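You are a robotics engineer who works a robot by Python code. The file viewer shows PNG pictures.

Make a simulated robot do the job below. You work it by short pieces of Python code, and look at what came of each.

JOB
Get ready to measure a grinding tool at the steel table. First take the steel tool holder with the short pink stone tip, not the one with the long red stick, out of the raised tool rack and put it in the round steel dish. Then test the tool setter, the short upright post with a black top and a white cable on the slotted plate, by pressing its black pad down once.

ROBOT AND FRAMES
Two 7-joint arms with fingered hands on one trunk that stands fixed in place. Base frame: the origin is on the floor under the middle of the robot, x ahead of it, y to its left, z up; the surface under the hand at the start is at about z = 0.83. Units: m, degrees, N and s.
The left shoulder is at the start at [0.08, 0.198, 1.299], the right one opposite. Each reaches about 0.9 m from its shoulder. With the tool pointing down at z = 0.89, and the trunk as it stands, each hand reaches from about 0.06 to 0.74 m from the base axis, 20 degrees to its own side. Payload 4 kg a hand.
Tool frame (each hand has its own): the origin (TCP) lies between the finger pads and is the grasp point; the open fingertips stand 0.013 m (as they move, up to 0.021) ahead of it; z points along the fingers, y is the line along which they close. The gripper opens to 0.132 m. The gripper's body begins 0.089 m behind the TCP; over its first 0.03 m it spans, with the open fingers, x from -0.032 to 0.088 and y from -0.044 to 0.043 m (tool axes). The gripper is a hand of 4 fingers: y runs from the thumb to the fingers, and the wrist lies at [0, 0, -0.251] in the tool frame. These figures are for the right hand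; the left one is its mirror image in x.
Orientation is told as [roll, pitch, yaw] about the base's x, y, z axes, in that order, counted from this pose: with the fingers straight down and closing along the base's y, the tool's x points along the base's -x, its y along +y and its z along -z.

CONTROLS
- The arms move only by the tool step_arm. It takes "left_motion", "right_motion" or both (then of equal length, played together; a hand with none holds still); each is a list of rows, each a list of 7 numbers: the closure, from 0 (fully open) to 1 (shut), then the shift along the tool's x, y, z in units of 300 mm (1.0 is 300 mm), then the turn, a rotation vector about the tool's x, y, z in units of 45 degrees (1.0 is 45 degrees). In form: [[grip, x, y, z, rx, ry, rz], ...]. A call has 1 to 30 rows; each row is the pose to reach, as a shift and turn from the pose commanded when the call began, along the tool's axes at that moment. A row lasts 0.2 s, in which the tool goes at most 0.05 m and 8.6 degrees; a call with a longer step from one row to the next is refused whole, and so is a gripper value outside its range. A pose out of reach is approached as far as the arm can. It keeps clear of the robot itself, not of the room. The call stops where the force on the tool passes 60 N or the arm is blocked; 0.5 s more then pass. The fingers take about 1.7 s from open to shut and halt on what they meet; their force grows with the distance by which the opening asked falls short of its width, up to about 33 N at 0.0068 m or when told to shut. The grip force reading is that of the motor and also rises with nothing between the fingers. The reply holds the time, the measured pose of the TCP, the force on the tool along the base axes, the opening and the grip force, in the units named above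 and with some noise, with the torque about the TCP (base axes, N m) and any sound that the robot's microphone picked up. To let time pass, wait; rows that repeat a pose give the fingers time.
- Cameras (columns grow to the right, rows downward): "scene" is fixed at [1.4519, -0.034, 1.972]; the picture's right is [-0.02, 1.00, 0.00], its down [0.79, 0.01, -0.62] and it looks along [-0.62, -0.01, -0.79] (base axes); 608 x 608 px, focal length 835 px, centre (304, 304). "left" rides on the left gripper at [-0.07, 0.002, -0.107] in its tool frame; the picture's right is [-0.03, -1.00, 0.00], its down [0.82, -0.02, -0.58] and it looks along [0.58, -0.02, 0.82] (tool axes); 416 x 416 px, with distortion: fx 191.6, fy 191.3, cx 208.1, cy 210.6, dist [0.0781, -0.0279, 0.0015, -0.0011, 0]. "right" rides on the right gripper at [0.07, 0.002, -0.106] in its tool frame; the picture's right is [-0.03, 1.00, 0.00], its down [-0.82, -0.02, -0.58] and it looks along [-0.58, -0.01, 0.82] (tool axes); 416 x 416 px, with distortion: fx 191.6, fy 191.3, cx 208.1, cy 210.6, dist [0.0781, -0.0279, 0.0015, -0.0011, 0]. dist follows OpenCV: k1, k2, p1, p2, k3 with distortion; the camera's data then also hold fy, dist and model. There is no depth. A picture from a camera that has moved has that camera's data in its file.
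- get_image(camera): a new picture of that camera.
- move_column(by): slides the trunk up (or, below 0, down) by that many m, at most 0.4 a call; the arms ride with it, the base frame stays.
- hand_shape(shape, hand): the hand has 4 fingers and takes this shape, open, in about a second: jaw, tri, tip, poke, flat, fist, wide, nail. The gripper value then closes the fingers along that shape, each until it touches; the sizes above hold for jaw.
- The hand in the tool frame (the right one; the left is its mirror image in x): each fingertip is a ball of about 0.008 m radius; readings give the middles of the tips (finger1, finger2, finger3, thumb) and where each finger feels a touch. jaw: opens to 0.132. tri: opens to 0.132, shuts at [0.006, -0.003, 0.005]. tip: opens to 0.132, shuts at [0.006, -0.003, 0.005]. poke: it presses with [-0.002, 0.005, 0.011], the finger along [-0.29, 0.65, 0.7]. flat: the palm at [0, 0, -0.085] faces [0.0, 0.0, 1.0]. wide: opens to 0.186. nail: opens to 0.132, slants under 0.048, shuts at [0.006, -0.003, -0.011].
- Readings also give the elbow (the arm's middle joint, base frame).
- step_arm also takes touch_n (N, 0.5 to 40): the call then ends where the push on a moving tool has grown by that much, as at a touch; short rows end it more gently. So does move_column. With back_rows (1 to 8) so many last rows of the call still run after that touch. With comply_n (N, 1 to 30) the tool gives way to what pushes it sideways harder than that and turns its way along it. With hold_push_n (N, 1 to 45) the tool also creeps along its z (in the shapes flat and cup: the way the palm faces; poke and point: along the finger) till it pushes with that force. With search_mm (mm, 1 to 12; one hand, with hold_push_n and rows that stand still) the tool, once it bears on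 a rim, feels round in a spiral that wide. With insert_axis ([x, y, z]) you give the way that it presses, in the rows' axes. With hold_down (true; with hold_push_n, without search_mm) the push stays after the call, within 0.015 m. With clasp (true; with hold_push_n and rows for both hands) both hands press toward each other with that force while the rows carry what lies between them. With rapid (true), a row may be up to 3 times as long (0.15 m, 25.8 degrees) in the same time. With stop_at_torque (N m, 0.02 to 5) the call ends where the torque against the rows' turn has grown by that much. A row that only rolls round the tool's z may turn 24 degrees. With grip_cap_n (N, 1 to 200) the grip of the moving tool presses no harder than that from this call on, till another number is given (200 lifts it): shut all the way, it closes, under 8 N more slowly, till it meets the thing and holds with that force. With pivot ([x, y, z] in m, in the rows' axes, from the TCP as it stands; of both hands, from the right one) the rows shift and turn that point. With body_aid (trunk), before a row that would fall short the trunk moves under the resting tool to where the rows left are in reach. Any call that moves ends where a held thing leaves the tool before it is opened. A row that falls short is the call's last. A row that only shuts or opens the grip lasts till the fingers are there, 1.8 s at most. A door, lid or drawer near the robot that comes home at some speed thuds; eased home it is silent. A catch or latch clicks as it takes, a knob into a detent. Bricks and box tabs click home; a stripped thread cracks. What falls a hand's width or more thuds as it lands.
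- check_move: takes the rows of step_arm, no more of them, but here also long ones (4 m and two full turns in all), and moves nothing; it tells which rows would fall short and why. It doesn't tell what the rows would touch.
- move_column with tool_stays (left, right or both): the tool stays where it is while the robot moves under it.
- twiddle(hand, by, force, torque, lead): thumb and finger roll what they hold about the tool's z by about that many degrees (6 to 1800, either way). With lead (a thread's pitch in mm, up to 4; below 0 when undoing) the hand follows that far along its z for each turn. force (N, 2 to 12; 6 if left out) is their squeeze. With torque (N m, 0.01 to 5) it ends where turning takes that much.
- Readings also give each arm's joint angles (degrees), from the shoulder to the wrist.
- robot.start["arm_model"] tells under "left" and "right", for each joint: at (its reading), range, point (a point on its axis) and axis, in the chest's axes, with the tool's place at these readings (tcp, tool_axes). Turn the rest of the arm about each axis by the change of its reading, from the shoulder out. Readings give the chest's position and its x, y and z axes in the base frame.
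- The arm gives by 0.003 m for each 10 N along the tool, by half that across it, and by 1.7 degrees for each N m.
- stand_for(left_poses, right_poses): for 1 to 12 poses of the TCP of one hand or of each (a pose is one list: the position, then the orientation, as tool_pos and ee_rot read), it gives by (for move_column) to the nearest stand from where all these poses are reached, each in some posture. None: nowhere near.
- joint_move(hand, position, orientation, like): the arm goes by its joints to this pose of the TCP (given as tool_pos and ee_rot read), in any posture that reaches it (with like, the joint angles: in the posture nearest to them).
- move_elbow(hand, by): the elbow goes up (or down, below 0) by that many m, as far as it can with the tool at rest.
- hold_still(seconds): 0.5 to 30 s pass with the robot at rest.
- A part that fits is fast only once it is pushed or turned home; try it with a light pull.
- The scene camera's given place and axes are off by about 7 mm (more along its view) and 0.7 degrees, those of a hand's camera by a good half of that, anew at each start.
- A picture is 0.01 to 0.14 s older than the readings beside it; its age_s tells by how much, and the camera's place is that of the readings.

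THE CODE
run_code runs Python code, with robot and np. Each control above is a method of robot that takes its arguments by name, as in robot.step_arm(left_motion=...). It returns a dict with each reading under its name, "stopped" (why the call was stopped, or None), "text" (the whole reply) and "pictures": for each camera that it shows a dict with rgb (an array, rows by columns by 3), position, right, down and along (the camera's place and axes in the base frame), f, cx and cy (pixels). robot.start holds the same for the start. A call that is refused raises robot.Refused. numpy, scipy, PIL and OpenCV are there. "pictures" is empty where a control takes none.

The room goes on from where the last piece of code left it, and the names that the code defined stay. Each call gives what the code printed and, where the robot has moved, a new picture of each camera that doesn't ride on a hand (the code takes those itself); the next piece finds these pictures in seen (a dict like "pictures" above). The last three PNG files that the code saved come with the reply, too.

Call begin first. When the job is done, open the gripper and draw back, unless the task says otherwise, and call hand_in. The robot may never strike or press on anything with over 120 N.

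Request:
begin()

```text
The code runs in /workdir/runs/start0.
time_s: 0.0
left_tool_pos: [0.6055, 0.2236, 1.1224]
left_ee_rot: [0.1, 0.1, 0.0]
left_wrist_force: [-0.2, -0.3, -0.1]
left_torque: [0.01, 0.0, -0.02]
left_gripper_width: 0.1318
left_grip_force: 0.1
left_shape: jaw
left_fingertips: [[-0.0188, 0.074, 0.0046], [0.018, 0.0742, 0.0043], [0.0186, -0.0746, 0.0055], [-0.0184, -0.0738, 0.005]]
left_joint angles: [2.7, 35.9, 79.7, 1.8, 108.7, 160.8, -163.9]
left_elbow: [0.3168, 0.2075, 1.267]
right_tool_pos: [0.6631, -0.0472, 1.1035]
right_ee_rot: [0.1, 0.1, 0.0]
right_wrist_force: [1.4, 0.1, 0.2]
right_torque: [-0.03, 0.02, -0.02]
right_gripper_width: 0.1319
right_grip_force: 0.0
right_shape: jaw
right_fingertips: [[0.0183, 0.0738, 0.0049], [-0.0184, 0.0743, 0.0049], [-0.0185, -0.0738, 0.0045], [0.0183, -0.0735, 0.0051]]
right_joint angles: [-14.4, 58.0, 31.8, 28.3, 106.3, 163.4, 30.7]
right_elbow: [0.3784, -0.1189, 1.2469]
trunk travel left (down, up): [-0.709, 0.131]
chest position: [0.0058, 0.0014, 1.2982]
chest axes: [[1.0, 0.0, -0.0037], [0.0, 1.0, -0.0006], [0.0037, 0.0006, 1.0]]
at 0 s; pictures: scene
```

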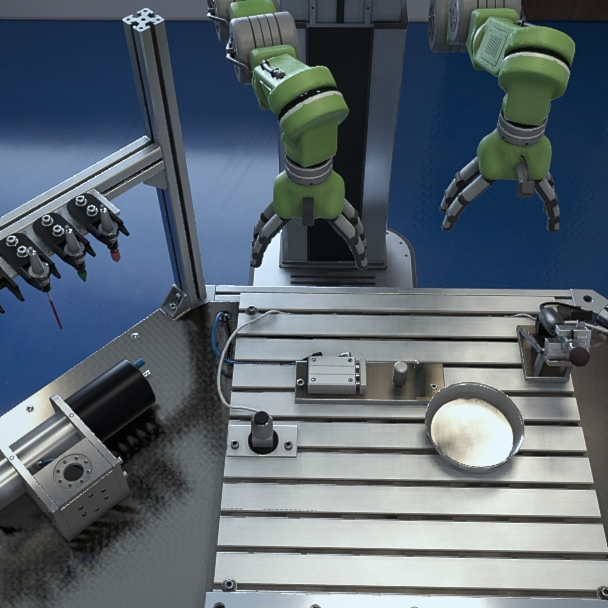

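```python
from PIL import Image
import cv2
print(robot.start.keys())
print(robot.start['arm_model'])
s=robot.get_image(camera='scene')
print(s.keys(), s['pictures'].keys())
p=s['pictures']['scene']
print({k:v for k,v in p.items() if k!='rgb'})
im=Image.fromarray(p['rgb'])
im.crop((0,150,200,350)).resize((1000,1000),Image.LANCZOS).save('a.png')
l=robot.get_image(camera='left')['pictures']['left']
r=robot.get_image(camera='right')['pictures']['right']
print({k:v for k,v in r.items() if k!='rgb'})
Image.fromarray(np.hstack([l['rgb'],r['rgb']])).resize((1664,832),Image.LANCZOS).save('b.png')
im.resize((1216,1216),Image.LANCZOS).save('c.png')
```

```text
dict_keys(['stopped', 'text', 'time_s', 'left_tool_pos', 'left_ee_rot', 'left_wrist_force', 'left_torque', 'left_gripper_width', 'left_grip_force', 'left_shape', 'left_fingertips', 'left_joint angles', 'left_elbow', 'right_tool_pos', 'right_ee_rot', 'right_wrist_force', 'right_torque', 'right_gripper_width', 'right_grip_force', 'right_shape', 'right_fingertips', 'right_joint angles', 'right_elbow', 'trunk travel left (down, up)', 'chest position', 'chest axes', 'pictures', 'arm_model'])
{'left': {'at': [2.65, 35.87, 79.68, 1.85, 108.73, 160.76, -163.93], 'range': [[-107.0, 107.0], [-66.0, 124.0], [-26.0, 95.0], [2.0, 147.0], [-164.0, 164.0], [-164.0, 164.0], [-172.0, 172.0]], 'point': [[0.0748, 0.1967, 0.1006], [0.0752, 0.1968, 0.0005], [0.174, 0.2014, -0.1352], [0.3094, 0.2077, -0.0297], [0.4125, 0.2124, -0.0164], [0.5962, 0.2209, 0.0798], [0.5966, 0.2209, 0.0098]], 'axis': [[-0.0037, -0.0006, 1.0], [0.0463, -0.9989, -0.0004], [0.0463, -0.9989, -0.0004], [0.0463, -0.9989, -0.0004], [-0.8852, -0.0408, -0.4635], [-0.8353, 0.2395, 0.495], [-0.0064, -0.0005, 1.0]], 'slides': [False, False, False, False, False, False, False], 'tcp':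 [0.5978, 0.221, -0.1716], 'tool_axes': [[-1.0, 0.0, -0.0064], [0.0, 1.0, 0.0005], [0.0064, 0.0005, -1.0]]}, 'right': {'at': [-14.41, 57.99, 31.78, 28.35, 106.27, 163.37, 30.71], 'range': [[-107.0, 107.0], [-66.0, 124.0], [-26.0, 95.0], [2.0, 147.0], [-164.0, 164.0], [-164.0, 164.0], [-172.0, 172.0]], 'point': [[0.0748, -0.1983, 0.1004], [0.0752, -0.1983, 0.0003], [0.2135, -0.1628, -0.0882], [0.3761, -0.1209, -0.0522], [0.4759, -0.0953, -0.0376], [0.6528, -0.0498, 0.0609], [0.6533, -0.0497, -0.0091]], 'axis': [[0.0037, 0.0006, -1.0], [0.2489, -0.9685, 0.0004], [0.2489, -0.9685, 0.0004], [0.2489, -0.9685, 0.0004], [0.8524, 0.2193, 0.4746], [0.7482, 0.4426, -0.4944], [0.0071, 0.0012, -1.0]], 'slides': [False, False, False, False, False, False, False], 'tcp': [0.6546, -0.0495, -0.1904], 'tool_axes': [[-1.0, 0.0003, -0.0071], [0.0003, 1.0, 0.0012], [0.0071, 0.0012, -1.0]]}}
dict_keys(['stopped', 'text', 'taken', 'pictures']) dict_keys(['scene'])
{'position': array([ 1.4519, -0.034 ,  1.972 ]), 'right': array([-0.0155,  0.9999,  0.    ]), 'down': array([ 0.7859,  0.0122, -0.6183]), 'along': array([-0.6182, -0.0096, -0.786 ]), 'f': 835.2, 'cx': 304.0, 'cy': 304.0, 'age_s': 0.033}
{'position': array([ 0.5936, -0.0443,  1.2099]), 'right': array([2.590e-02, 9.997e-01, 3.000e-04]), 'down': array([ 0.8179, -0.0214,  0.5749]), 'along': array([ 0.5747, -0.0147, -0.8182]), 'f': 191.6, 'cx': 208.1, 'cy': 210.6, 'fy': 191.3, 'dist': array([ 0.0781, -0.0279,  0.0015, -0.0011,  0.    ]), 'model': 'radial', 'age_s': 0.045}
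at 0 s; pictures: a.png, b.png, c.png
```

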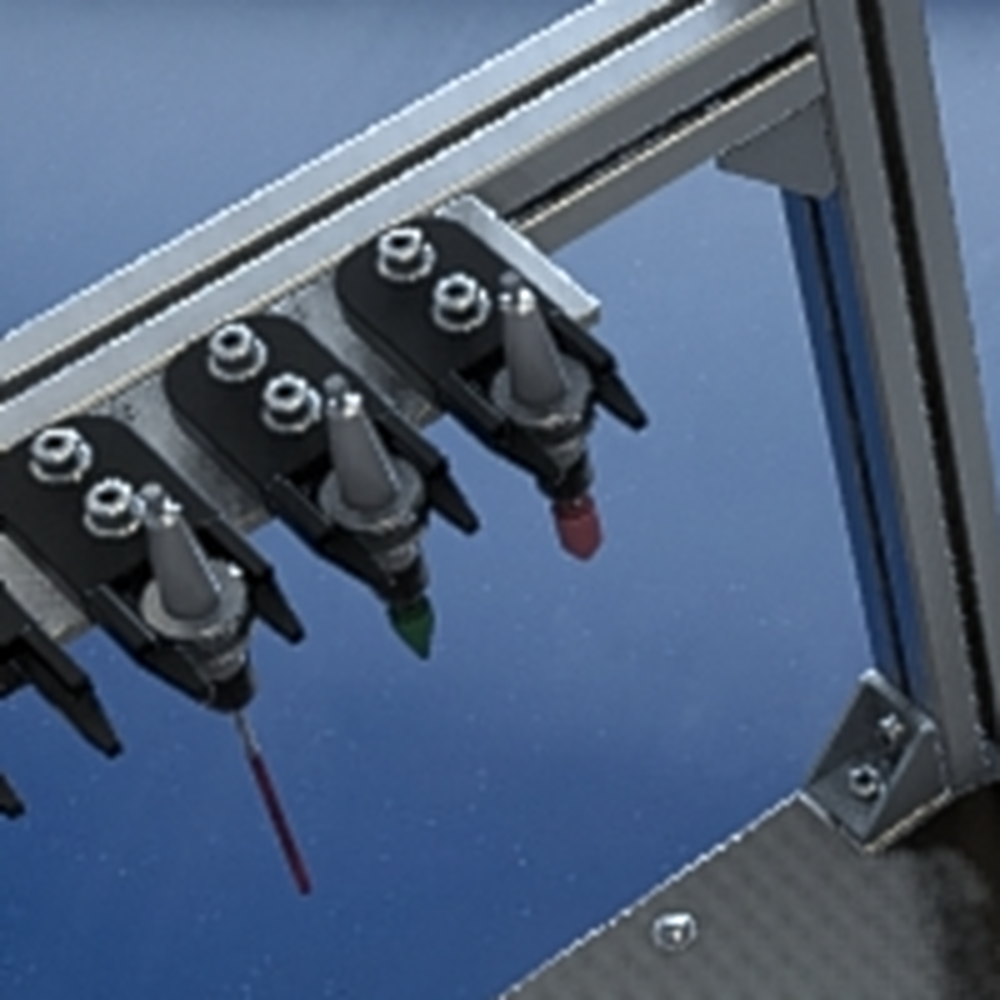

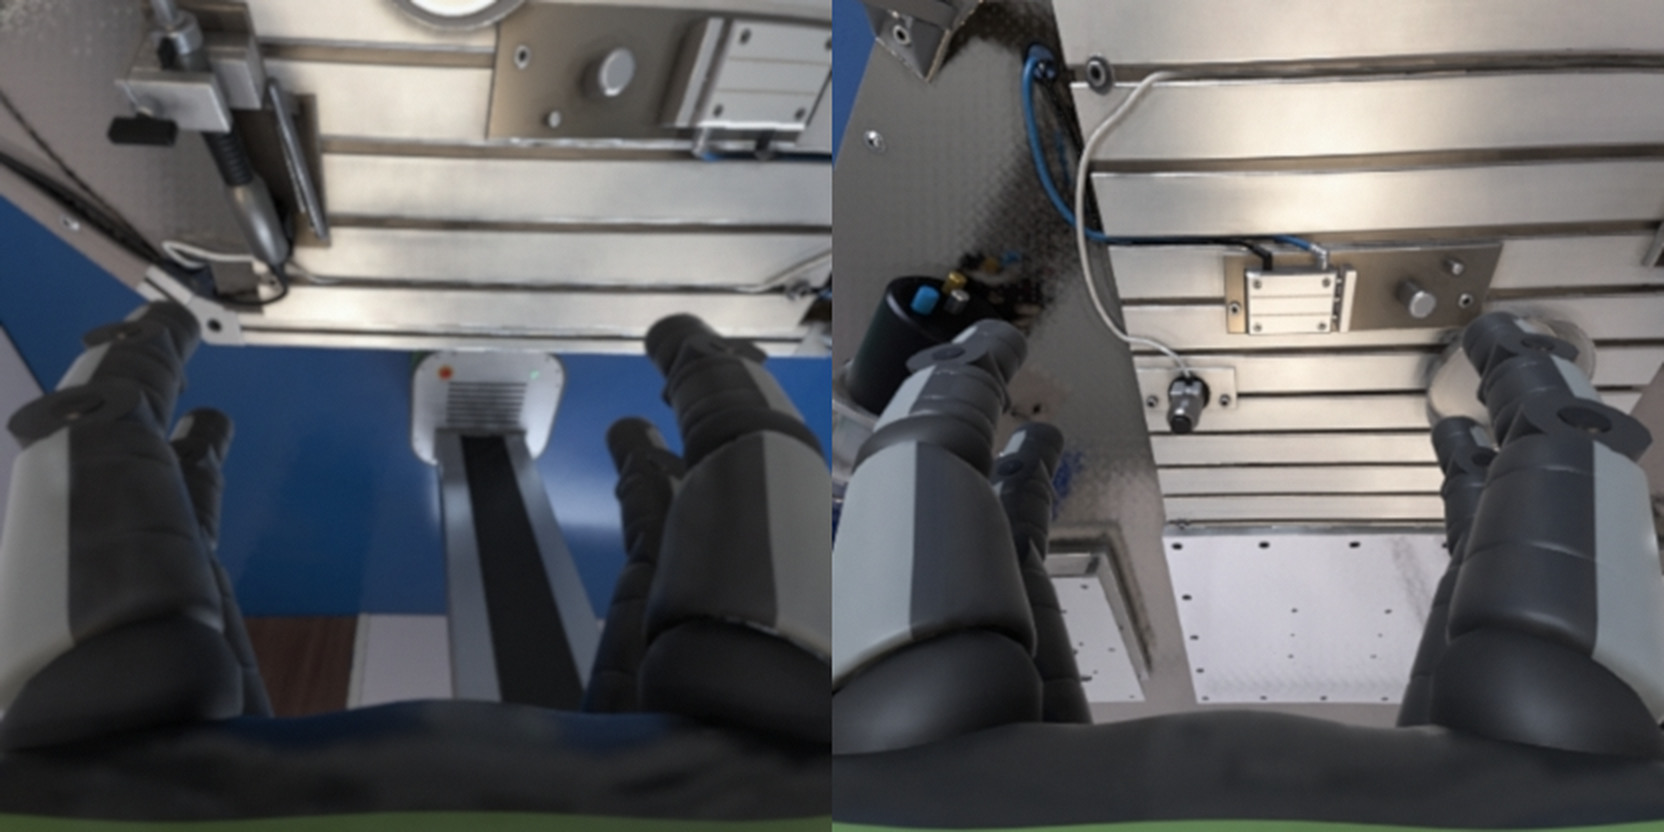

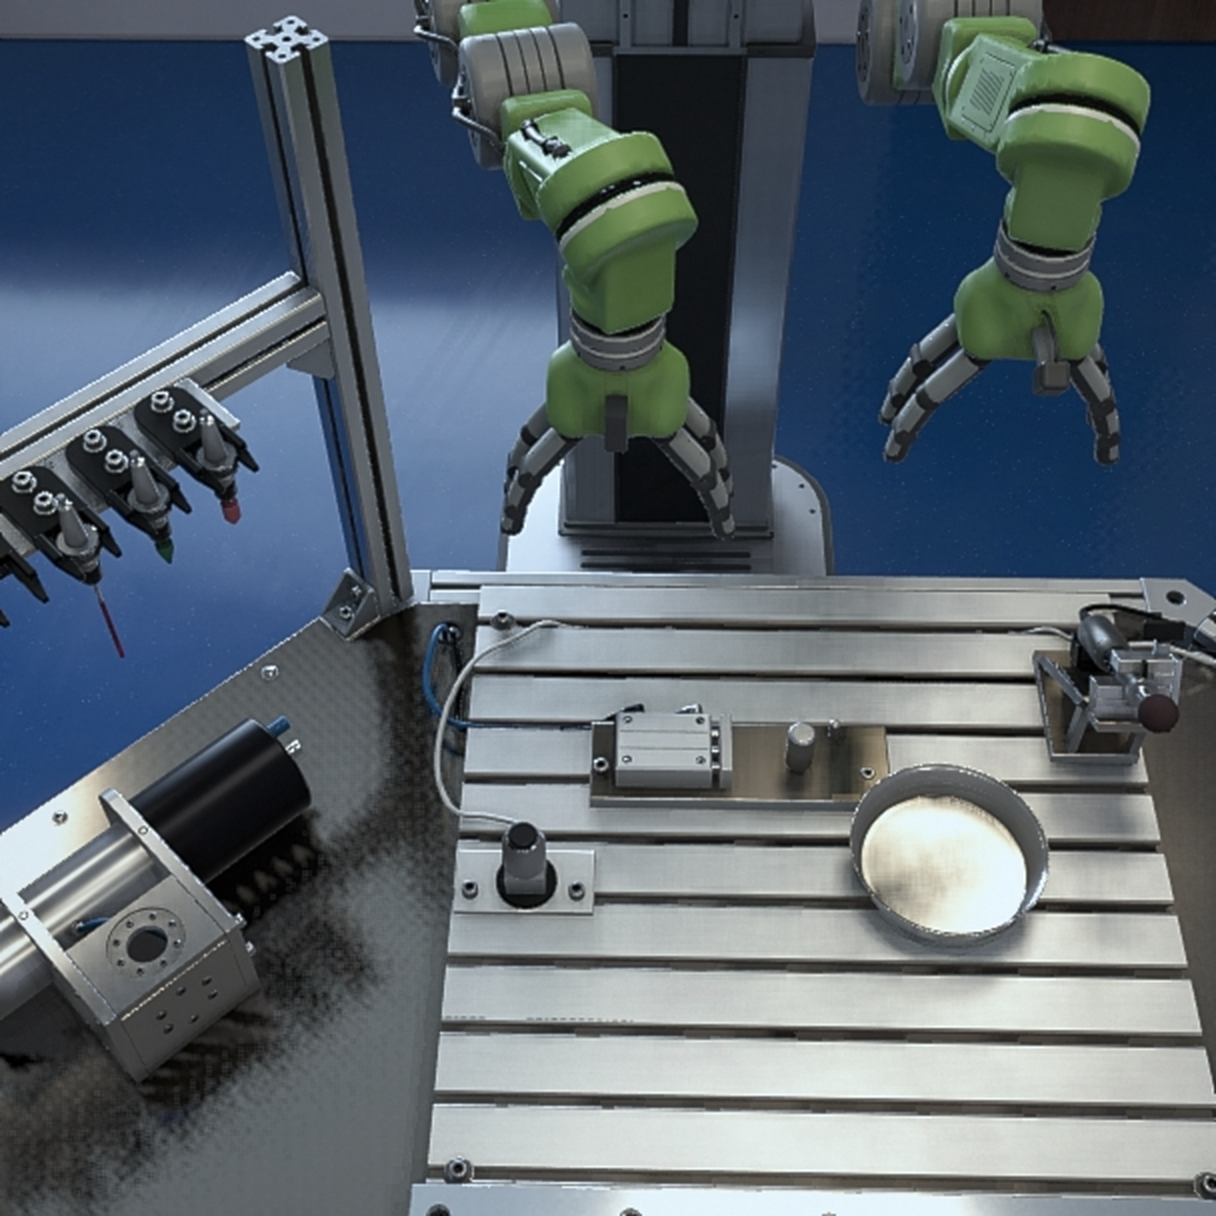

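```python
from scipy.spatial.transform import Rotation as Rot, Slerp
from scipy.optimize import least_squares
np.set_printoptions(precision=4,suppress=True,linewidth=150)
R0=np.diag([-1.,1,-1])
def rpy2R(r): return Rot.from_euler('xyz',r,degrees=True).as_matrix()@R0
def R2rpy(R): return Rot.from_matrix(R@R0.T).as_euler('xyz',degrees=True)
last=dict(robot.start)
def upd(r):
    for k,v in r.items():
        if k!='pictures': last[k]=v
    return r
def pose(h): return np.array(last[h+'_tool_pos']), rpy2R(last[h+'_ee_rot'])
def ray(p,u,v):
    if 'dist' in p and p['dist'] is not None:
        K=np.array([[p['f'],0,p['cx']],[0,p.get('fy',p['f']),p['cy']],[0,0,1]])
        xy=cv2.undistortPointsIter(np.array([[[u,v]]],float),K,np.array(p['dist']),None,None,(3,50,1e-9))[0,0]
    else: xy=np.array([(u-p['cx'])/p['f'],(v-p['cy'])/p['f']])
    d=p['along']+xy[0]*p['right']+xy[1]*p['down']
    return np.array(p['position']),d/np.linalg.norm(d)
def proj(p,X):
    d=np.atleast_2d(X)-p['position']
    c=np.stack([d@p['right'],d@p['down'],d@p['along']],1)
    K=np.array([[p['f'],0,p['cx']],[0,p.get('fy',p['f']),p['cy']],[0,0,1]])
    dist=np.array(p['dist']) if 'dist' in p and p['dist'] is not None else np.zeros(5)
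    return cv2.projectPoints(c,np.zeros(3),np.zeros(3),K,dist)[0][:,0].squeeze()
def onz(p,u,v,z):
    o,d=ray(p,u,v); return o+d*(z-o[2])/d[2]
def tri(obs):
    A=np.zeros((3,3));b=np.zeros(3)
    rs=[ray(*o) for o in obs]
    for o,d in rs:
        M=np.eye(3)-np.outer(d,d);A+=M;b+=M@o
    X=np.linalg.solve(A,b)
    return X,np.array([np.linalg.norm(np.cross(X-o,d)) for o,d in rs])
AM=robot.start['arm_model']
def fk(h,q,chest=None):
    m=AM[h]; T=np.eye(4); pts=[]
    for i in range(7):
        pt=np.array(m['point'][i]); ax=np.array(m['axis'][i]);ax=ax/np.linalg.norm(ax)
        pts.append(T[:3,:3]@pt+T[:3,3])
        R=Rot.from_rotvec(ax*np.radians(q[i]-m['at'][i])).as_matrix()
        M=np.eye(4);M[:3,:3]=R;M[:3,3]=pt-R@pt
        T=T@M
    pts.append(T[:3,:3]@np.array(m['tcp'])+T[:3,3])
    Rt=T[:3,:3]@np.array(m['tool_axes']).T
    C=np.array(last['chest axes']).T; c=np.array(last['chest position'] if chest is None else chest)
    return np.array(pts)@C.T+c, C@Rt
for h in ['left','right']:
    P,R=fk(h,last[h+'_joint angles']);print(P,R2rpy(R))
S0=p; R0pic=r; L0pic=l
print('setter top',tri([(S0,262,417),(R0pic,(1181-832)/2,424/2)]))
print('setter screw',tri([(S0,288,445),(R0pic,(1225-832)/2,400/2)]))
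print('setter screw2',tri([(S0,235,444.5),(R0pic,(1153-832)/2,401/2)]))
print('corner screw',tri([(S0,251,310),(R0pic,(1097-832)/2,73/2)]))
print('pin',tri([(S0,400.5,366.5),(R0pic,(1423-832)/2,304/2),(L0pic,617/2,71/2)]))
print('dish',[onz(S0,u,v,0.87) for u,v in [(425,426),(524,428),(474,382),(476,471)]])
print('post',onz(S0,195,298,0.83))
```

```text
[[0.081  0.1982 1.3984]
 [0.081  0.1982 1.2983]
 [0.1794 0.2028 1.1623]
 [0.3151 0.2093 1.2674]
 [0.4182 0.2141 1.2803]
 [0.6023 0.2228 1.3758]
 [0.6024 0.2228 1.3058]
 [0.6029 0.2227 1.1244]] [-0.0125 -0.1439  0.1138]
[[ 0.081  -0.1968  1.3984]
 [ 0.081  -0.1969  1.2983]
 [ 0.219  -0.1615  1.2093]
 [ 0.3817 -0.1196  1.2448]
 [ 0.4816 -0.094   1.259 ]
 [ 0.6589 -0.0485  1.3567]
 [ 0.6591 -0.0483  1.2867]
 [ 0.6596 -0.0481  1.1054]] [ 0.0774 -0.1556 -0.0182]
setter top (array([ 0.8172, -0.112 ,  0.8941]), array([0.0058, 0.0058]))
setter screw (array([ 0.8294, -0.0728,  0.8303]), array([0.0046, 0.0046]))
setter screw2 (array([ 0.8287, -0.1551,  0.8305]), array([0.0056, 0.0056]))
corner screw (array([ 0.5515, -0.1484,  0.8132]), array([0.0078, 0.0078]))
pin (array([0.7125, 0.1008, 0.8815]), array([0.0064, 0.0061, 0.0077]))
dish [array([0.816 , 0.1383, 0.87  ]), array([0.8172, 0.2869, 0.87  ]), array([0.7362, 0.2208, 0.87  ]), array([0.8895, 0.2068, 0.87  ])]
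post [ 0.5433 -0.2388  0.83  ]
at 0 s; pictures: none, as the robot has not moved
```

```python
grip={'left':0.0,'right':0.0}
cmd={h:pose(h) for h in ['left','right']}
def mkrows(h,wps,g=None,dl=0.04,da=7.0,base=None):
    # wps: list of (pos,R) waypoints in base frame; rows relative to base pose (commanded)
    p0,Rb=base if base is not None else cmd[h]
    g=grip[h] if g is None else g
    rows=[];pp,Rp=p0,Rb;poses=[]
    for p1,R1 in wps:
        p1=np.array(p1,float)
        rv=Rot.from_matrix(Rp.T@R1).as_rotvec()
        n=int(max(1,np.ceil(np.linalg.norm(p1-pp)/dl-1e-6),np.ceil(np.degrees(np.linalg.norm(rv))/da-1e-6)))
        for i in range(1,n+1):
            pi=pp+(p1-pp)*i/n; Ri=Rp@Rot.from_rotvec(rv*i/n).as_matrix()
            rows.append([g]+list(Rb.T@(pi-p0)/0.3)+list(np.degrees(Rot.from_matrix(Rb.T@Ri).as_rotvec())/45))
            poses.append((pi,Ri))
        pp,Rp=p1,R1
    return [[float(x) for x in r] for r in rows],poses
def show(h):
    print(h,'pos',last[h+'_tool_pos'],'rot',last[h+'_ee_rot'],'F',last[h+'_wrist_force'],'T',last[h+'_torque'],'w',last[h+'_gripper_width'],'gf',last[h+'_grip_force'],'q',last[h+'_joint angles'],'elb',last[h+'_elbow'])
def go(h,wps,g=None,dl=0.04,da=7.0,hold=0,quiet=False,**kw):
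    rows,poses=mkrows(h,wps,g,dl,da)
    rows+= [rows[-1]]*hold
    assert len(rows)<=30,len(rows)
    r=upd(robot.step_arm(**{h+'_motion':rows},**kw))
    if g is not None: grip[h]=g
    pm,Rm=pose(h)
    e=np.linalg.norm(pm-poses[-1][0]); ea=np.degrees(Rot.from_matrix(Rm.T@poses[-1][1]).magnitude())
    if r['stopped'] or e>0.004 or ea>2: cmd[h]=(pm,Rm); print('!! stopped',r['stopped'],'err',e,ea); print(r['text'])
    else: cmd[h]=poses[-1]
    if not quiet: show(h)
    return r
def chk(h,wps,dl=0.04,da=7.0):
    rows,_=mkrows(h,wps,None,dl,da)
    r=robot.check_move(**{h+'_motion':rows[:30]});print(len(rows),r['text']);return r
def pic(c): return robot.get_image(camera=c)['pictures'][c]
def save(p,name,box=None,size=1000):
    im=Image.fromarray(p['rgb'] if isinstance(p,dict) else p)
    if box: im=im.crop(box)
    s=size/max(im.size); im.resize((int(im.size[0]*s),int(im.size[1]*s)),Image.BICUBIC).save(name)
def Rz(a): return Rot.from_euler('z',a,degrees=True).as_matrix()
def Rx(a): return Rot.from_euler('x',a,degrees=True).as_matrix()
def Ry(a): return Rot.from_euler('y',a,degrees=True).as_matrix()
W=[([0.66,-0.08,1.17],Rx(-25)@Rz(-90)@R0)]
r=chk('right',W);print(r.keys())
```

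```text
14 every row is in reach
right fingertips at the last pose, as now bent (base frame): [[0.731, -0.068, 1.159], [0.731, -0.1, 1.174], [0.583, -0.1, 1.174], [0.583, -0.068, 1.159]]
dict_keys(['stopped', 'text', 'every row is in reach', 'right fingertips at the last pose, as now bent (base frame)', 'pictures'])
at 0 s; pictures: scene
```

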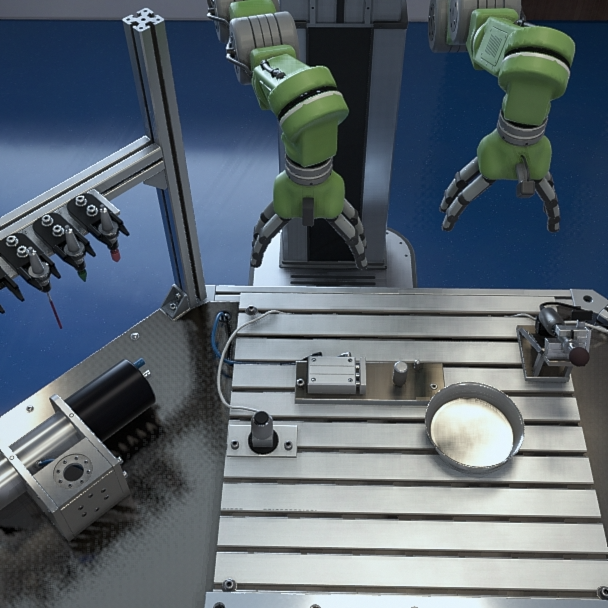

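```python
go('right',W,hold=2)
R1=pic('right');save(R1,'a.png')
print({k:v for k,v in R1.items() if k!='rgb'})
```

```text
right pos [0.6579, -0.0812, 1.1719] rot [0.3, -25.2, -90.0] F [-0.5, -0.5, 0.7] T [0.0, -0.02, 0.01] w 0.1319 gf 0.2 q [-21.2, 68.5, 30.4, 13.2, 77.3, 165.4, 113.8] elb [0.3738, -0.0844, 1.3182]
{'position': array([0.6577, 0.0264, 1.2368]), 'right': array([ 0.9997, -0.0192,  0.0165]), 'down': array([-0.0238, -0.4924,  0.8701]), 'along': array([-0.0086, -0.8702, -0.4926]), 'f': 191.6, 'cx': 208.1, 'cy': 210.6, 'fy': 191.3, 'dist': array([ 0.0781, -0.0279,  0.0015, -0.0011,  0.    ]), 'model': 'radial', 'age_s': 0.049}
at 4 s; pictures: scene, a.png
```

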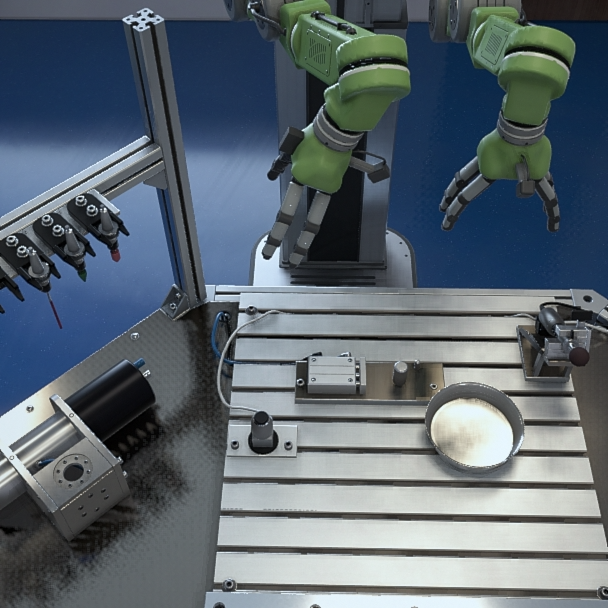

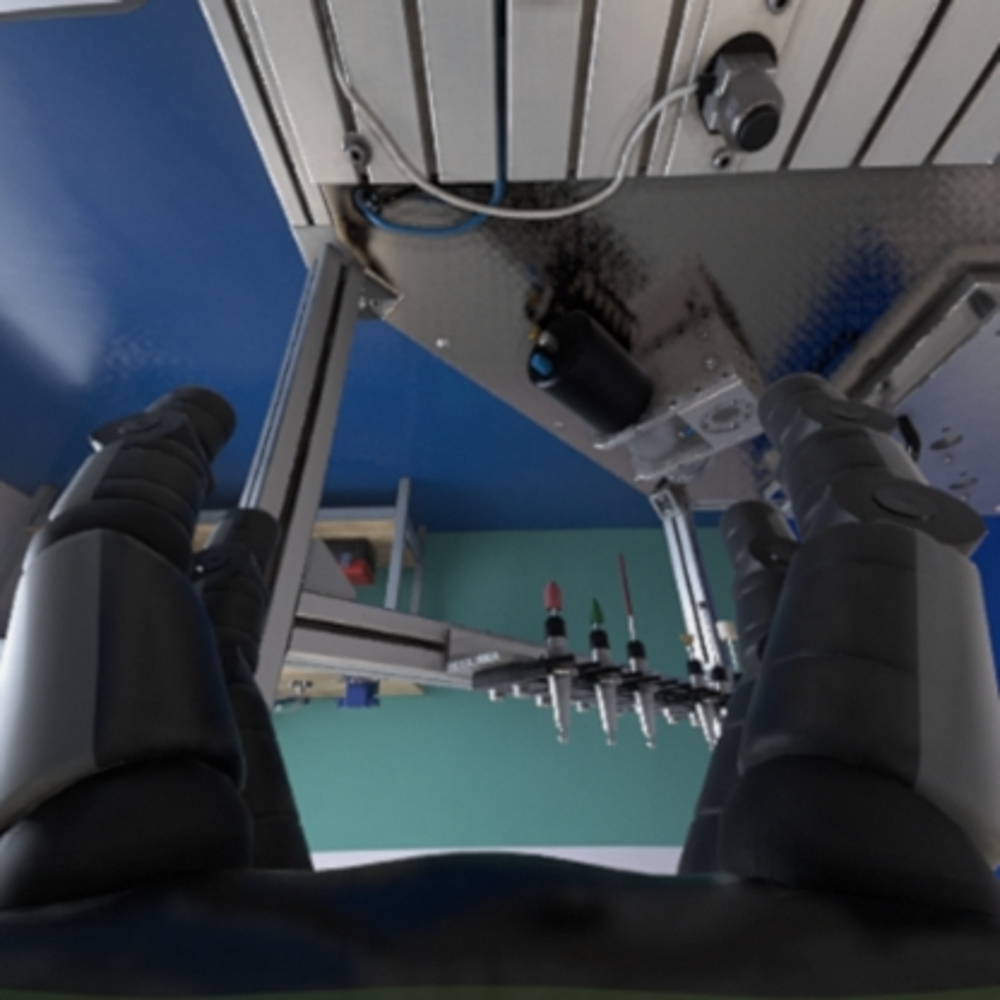

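```python
save(R1,'a.png',(180,210,320,350),1120)
S1=seen['scene']
save(S1,'b.png',(60,170,140,280),1100)
k=416/1000
print('stone tip',tri([(S1,117,261.5),(R1,552*k,580*k)]))
print('stud top',tri([(S1,101.5,205),(R1,563*k,743*k)]))
print('green tip',tri([(S1,84.5,281),(R1,596*k,597*k)]))
print('red tip',tri([(S1,61,328),(R1,621*k,553*k)]))
print('setter',tri([(S1,262,417),(R1,759*k,129*k),(R0pic,(1181-832)/2,424/2)]))
```

```text
stone tip (array([ 0.6964, -0.3046,  1.1098]), array([0.0058, 0.0058]))
stud top (array([ 0.695 , -0.3043,  1.2175]), array([0.0056, 0.0056]))
green tip (array([ 0.7347, -0.342 ,  1.1119]), array([0.005, 0.005]))
red tip (array([ 0.7718, -0.3801,  1.056 ]), array([0.0058, 0.0058]))
setter (array([ 0.8172, -0.1135,  0.8959]), array([0.0076, 0.0037, 0.0042]))
at 4 s; pictures: a.png, b.png
```

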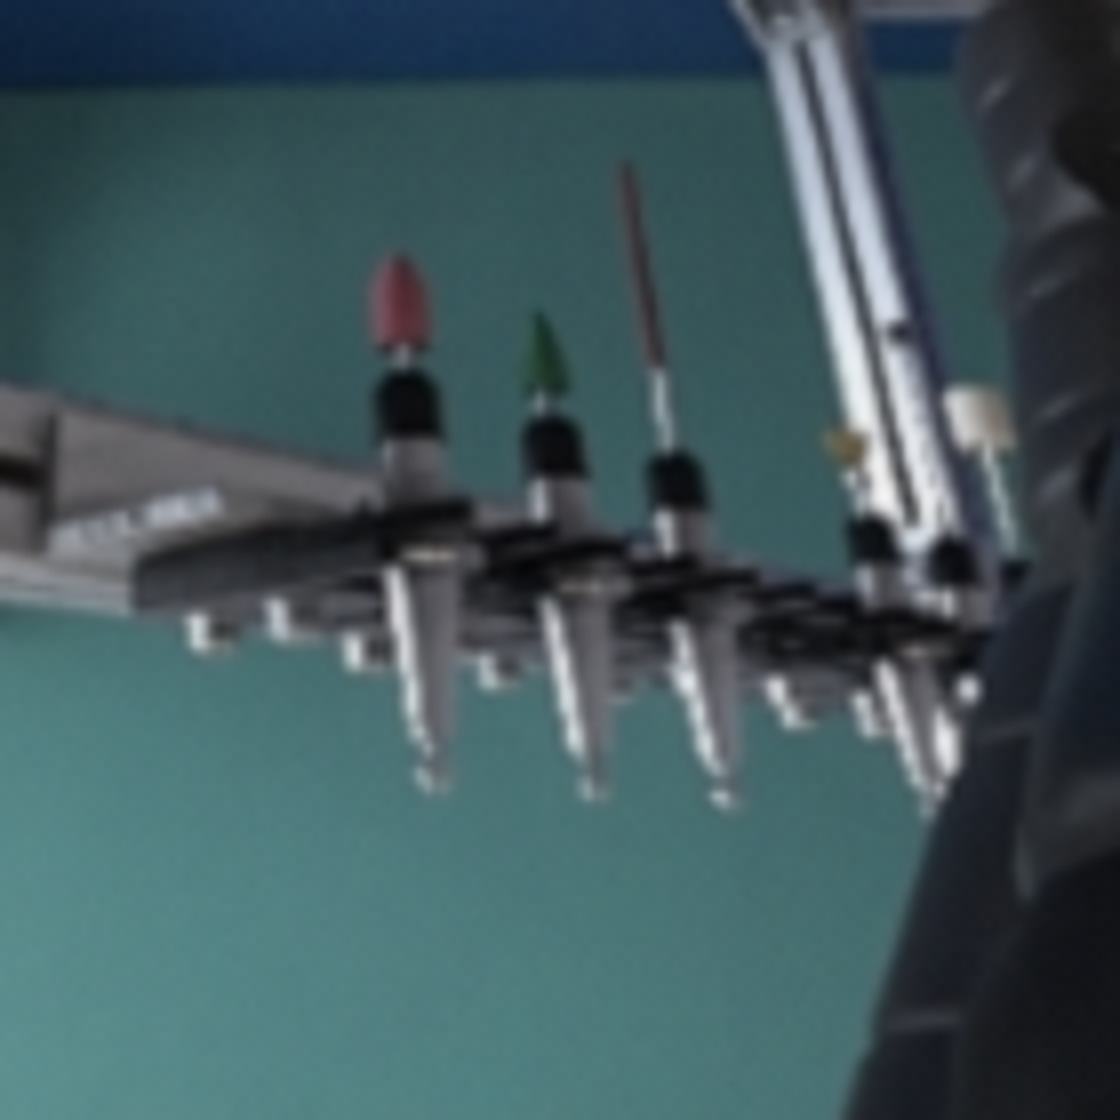

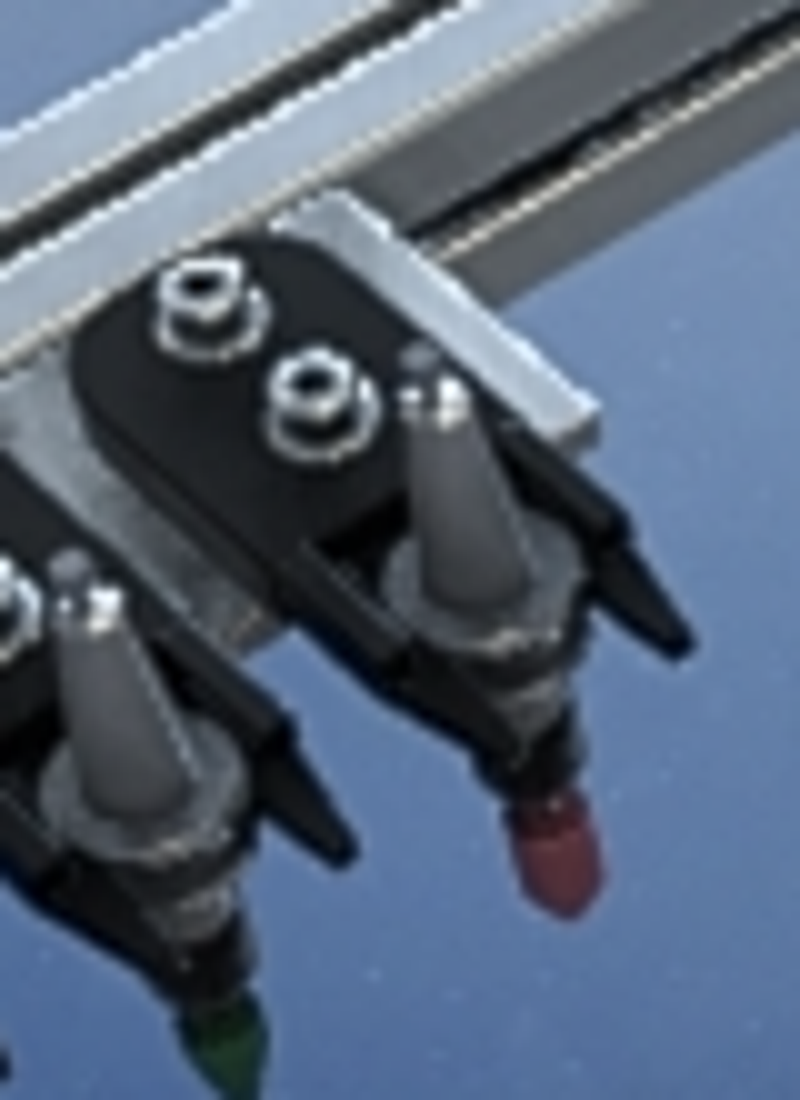

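```python
for z in [0.82,1.38]:
    pass
print('post foot bolt',tri([(S1,172.5,305.5),(R1,366*k,302*k),(R0pic,(901-832)/2,35/2)]))
print('table bolt',tri([(S1,135,336),(R1,442*k,343*k),(R0pic,(873-832)/2,139/2)]))
print('post top corners', [onz(S1,u,v,1.37) for u,v in [(123,18),(146,8),(164,19),(141,29)]])
print('post foot',[onz(R1,u*k,v*k,0.81) for u,v in [(310,268),(330,246),(362,270)]])
W=[([0.696,-0.20,1.125],Rx(-42)@Rz(-90)@R0)]
chk('right',W)
go('right',W,hold=2,dl=0.025)
R2=pic('right');save(R2,'a.png')
print({k:v for k,v in R2.items() if k!='rgb'})
```

```text
post foot bolt (array([ 0.5246, -0.2917,  0.8005]), array([0.0128, 0.0082, 0.0063]))
table bolt (array([ 0.5907, -0.3509,  0.7954]), array([0.0121, 0.0045, 0.0078]))
post top corners [array([ 0.5253, -0.2756,  1.37  ]), array([ 0.5027, -0.2497,  1.37  ]), array([ 0.5266, -0.2239,  1.37  ]), array([ 0.5486, -0.2498,  1.37  ])]
post foot [array([ 0.4767, -0.2527,  0.81  ]), array([ 0.503 , -0.2318,  0.81  ]), array([ 0.5255, -0.2552,  0.81  ])]
4 every row is in reach
right fingertips at the last pose, as now bent (base frame): [[0.767, -0.192, 1.111], [0.767, -0.219, 1.135], [0.619, -0.219, 1.134], [0.619, -0.192, 1.11]]
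!! stopped None err 0.004465422712353145 0.2992466918268854
time_s: 6.0
left_tool_pos: [0.6052, 0.2236, 1.1227]
left_ee_rot: [0.0, 0.1, 0.0]
left_wrist_force: [-0.8, 0.4, -0.8]
left_mean force: [-0.3, 0.24, 0.1]
left_torque: [0.01, -0.03, -0.02]
left_gripper_width: 0.1318
left_grip_force: 0.0
left_shape: jaw
left_fingertips: [[-0.0188, 0.074, 0.0046], [0.018, 0.0742, 0.0043], [0.0186, -0.0746, 0.0055], [-0.0184, -0.0738, 0.005]]
left_joint angles: [2.6, 32.2, 78.7, 6.0, 110.1, 159.3, -162.5]
left_elbow: [0.3127, 0.2087, 1.275]
right_tool_pos: [0.6925, -0.2012, 1.1275]
right_ee_rot: [0.2, -42.2, -90.3]
right_wrist_force: [1.1, -0.7, 0.4]
right_mean force: [0.26, -0.27, -0.08]
right_torque: [-0.03, 0.05, 0.03]
right_gripper_width: 0.1319
right_grip_force: 0.1
right_shape: jaw
right_fingertips: [[0.0183, 0.0738, 0.0049], [-0.0184, 0.0743, 0.0049], [-0.0185, -0.0738, 0.0045], [0.0183, -0.0735, 0.0051]]
right_joint angles: [-15.2, 68.1, 11.8, 26.8, 76.0, 147.1, 120.5]
right_elbow: [0.3983, -0.1113, 1.2624]
right joints allow a turn about the tool's z of: [60.0, -310.0]
trunk travel left (down, up): [-0.729, 0.111]
chest position: [0.0055, 0.0008, 1.3189]
chest axes: [[1.0, 0.0, -0.0035], [0.0, 1.0, -0.0008], [0.0035, 0.0008, 1.0]]
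right pos [0.6925, -0.2012, 1.1275] rot [0.2, -42.2, -90.3] F [1.1, -0.7, 0.4] T [-0.03, 0.05, 0.03] w 0.1319 gf 0.1 q [-15.2, 68.1, 11.8, 26.8, 76.0, 147.1, 120.5] elb [0.3983, -0.1113, 1.2624]
{'position': array([ 0.6947, -0.0765,  1.1589]), 'right': array([ 0.9995, -0.0221,  0.0211]), 'down': array([-0.0254, -0.2173,  0.9758]), 'along': array([-0.017 , -0.9758, -0.2178]), 'f': 191.6, 'cx': 208.1, 'cy': 210.6, 'fy': 191.3, 'dist': array([ 0.0781, -0.0279,  0.0015, -0.0011,  0.    ]), 'model': 'radial', 'age_s': 0.051}
at 6 s; pictures: scene, a.png
```

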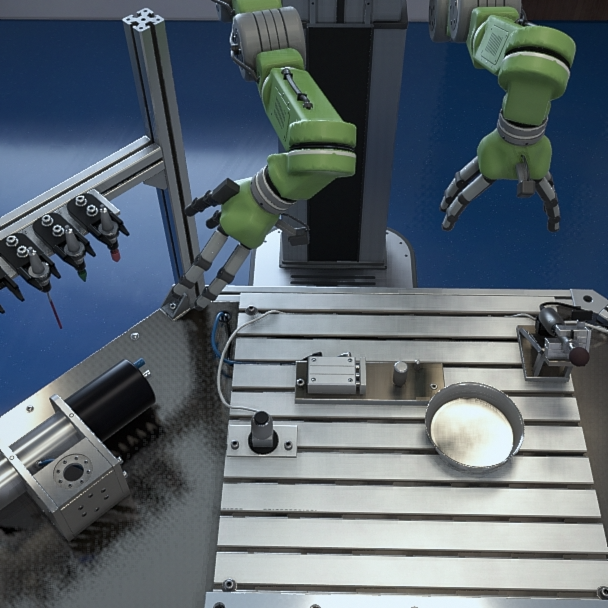

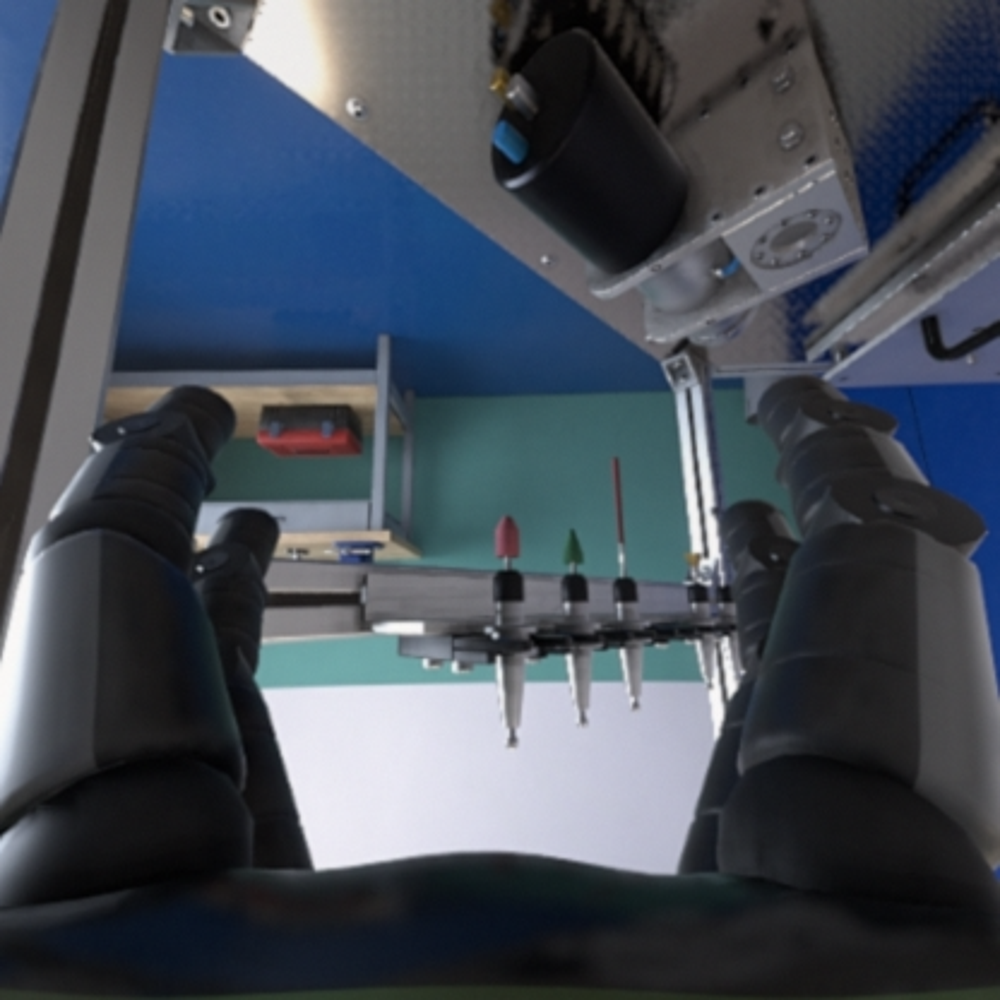

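```python
def avg(c,n=5):
    ps=[pic(c) for _ in range(n)]
    p=dict(ps[-1]);p['rgb']=np.mean([q['rgb'].astype(float) for q in ps],0).round().astype(np.uint8)
    for kk in ['position','right','down','along']: p[kk]=np.mean([q[kk] for q in ps],0)
    return p
def zoom(p,name,box,scale,gamma=1.0,flip=False,pts=None,grid=10):
    a=p['rgb'].astype(float)/255
    a=(a**gamma*255).astype(np.uint8)
    x0,y0,x1,y1=box
    im=cv2.resize(a[y0:y1,x0:x1],None,fx=scale,fy=scale,interpolation=cv2.INTER_CUBIC)
    im=np.ascontiguousarray(im)
    f=lambda u,v:(int(round((u-x0+0.5)*scale-0.5)),int(round((v-y0+0.5)*scale-0.5)))
    if grid:
        for u in range((x0//grid+1)*grid,x1,grid):
            cv2.line(im,(f(u,0)[0],0),(f(u,0)[0],12),(255,255,0),1);cv2.putText(im,str(u),(f(u,0)[0]-14,26),0,0.45,(255,255,0),1)
        for v in range((y0//grid+1)*grid,y1,grid):
            cv2.line(im,(0,f(0,v)[1]),(12,f(0,v)[1]),(255,255,0),1);cv2.putText(im,str(v),(14,f(0,v)[1]+5),0,0.45,(255,255,0),1)
    if pts is not None:
        for u,v in np.atleast_2d(pts): cv2.circle(im,f(u,v),3,(0,255,0),-1)
    Image.fromarray(im).save(name)
R2=avg('right');zoom(R2,'a.png',(145,205,265,320),10,0.7)
S2=avg('scene');zoom(S2,'b.png',(50,175,140,275),12,0.6)
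```

```text
at 6 s; pictures: a.png, b.png
```

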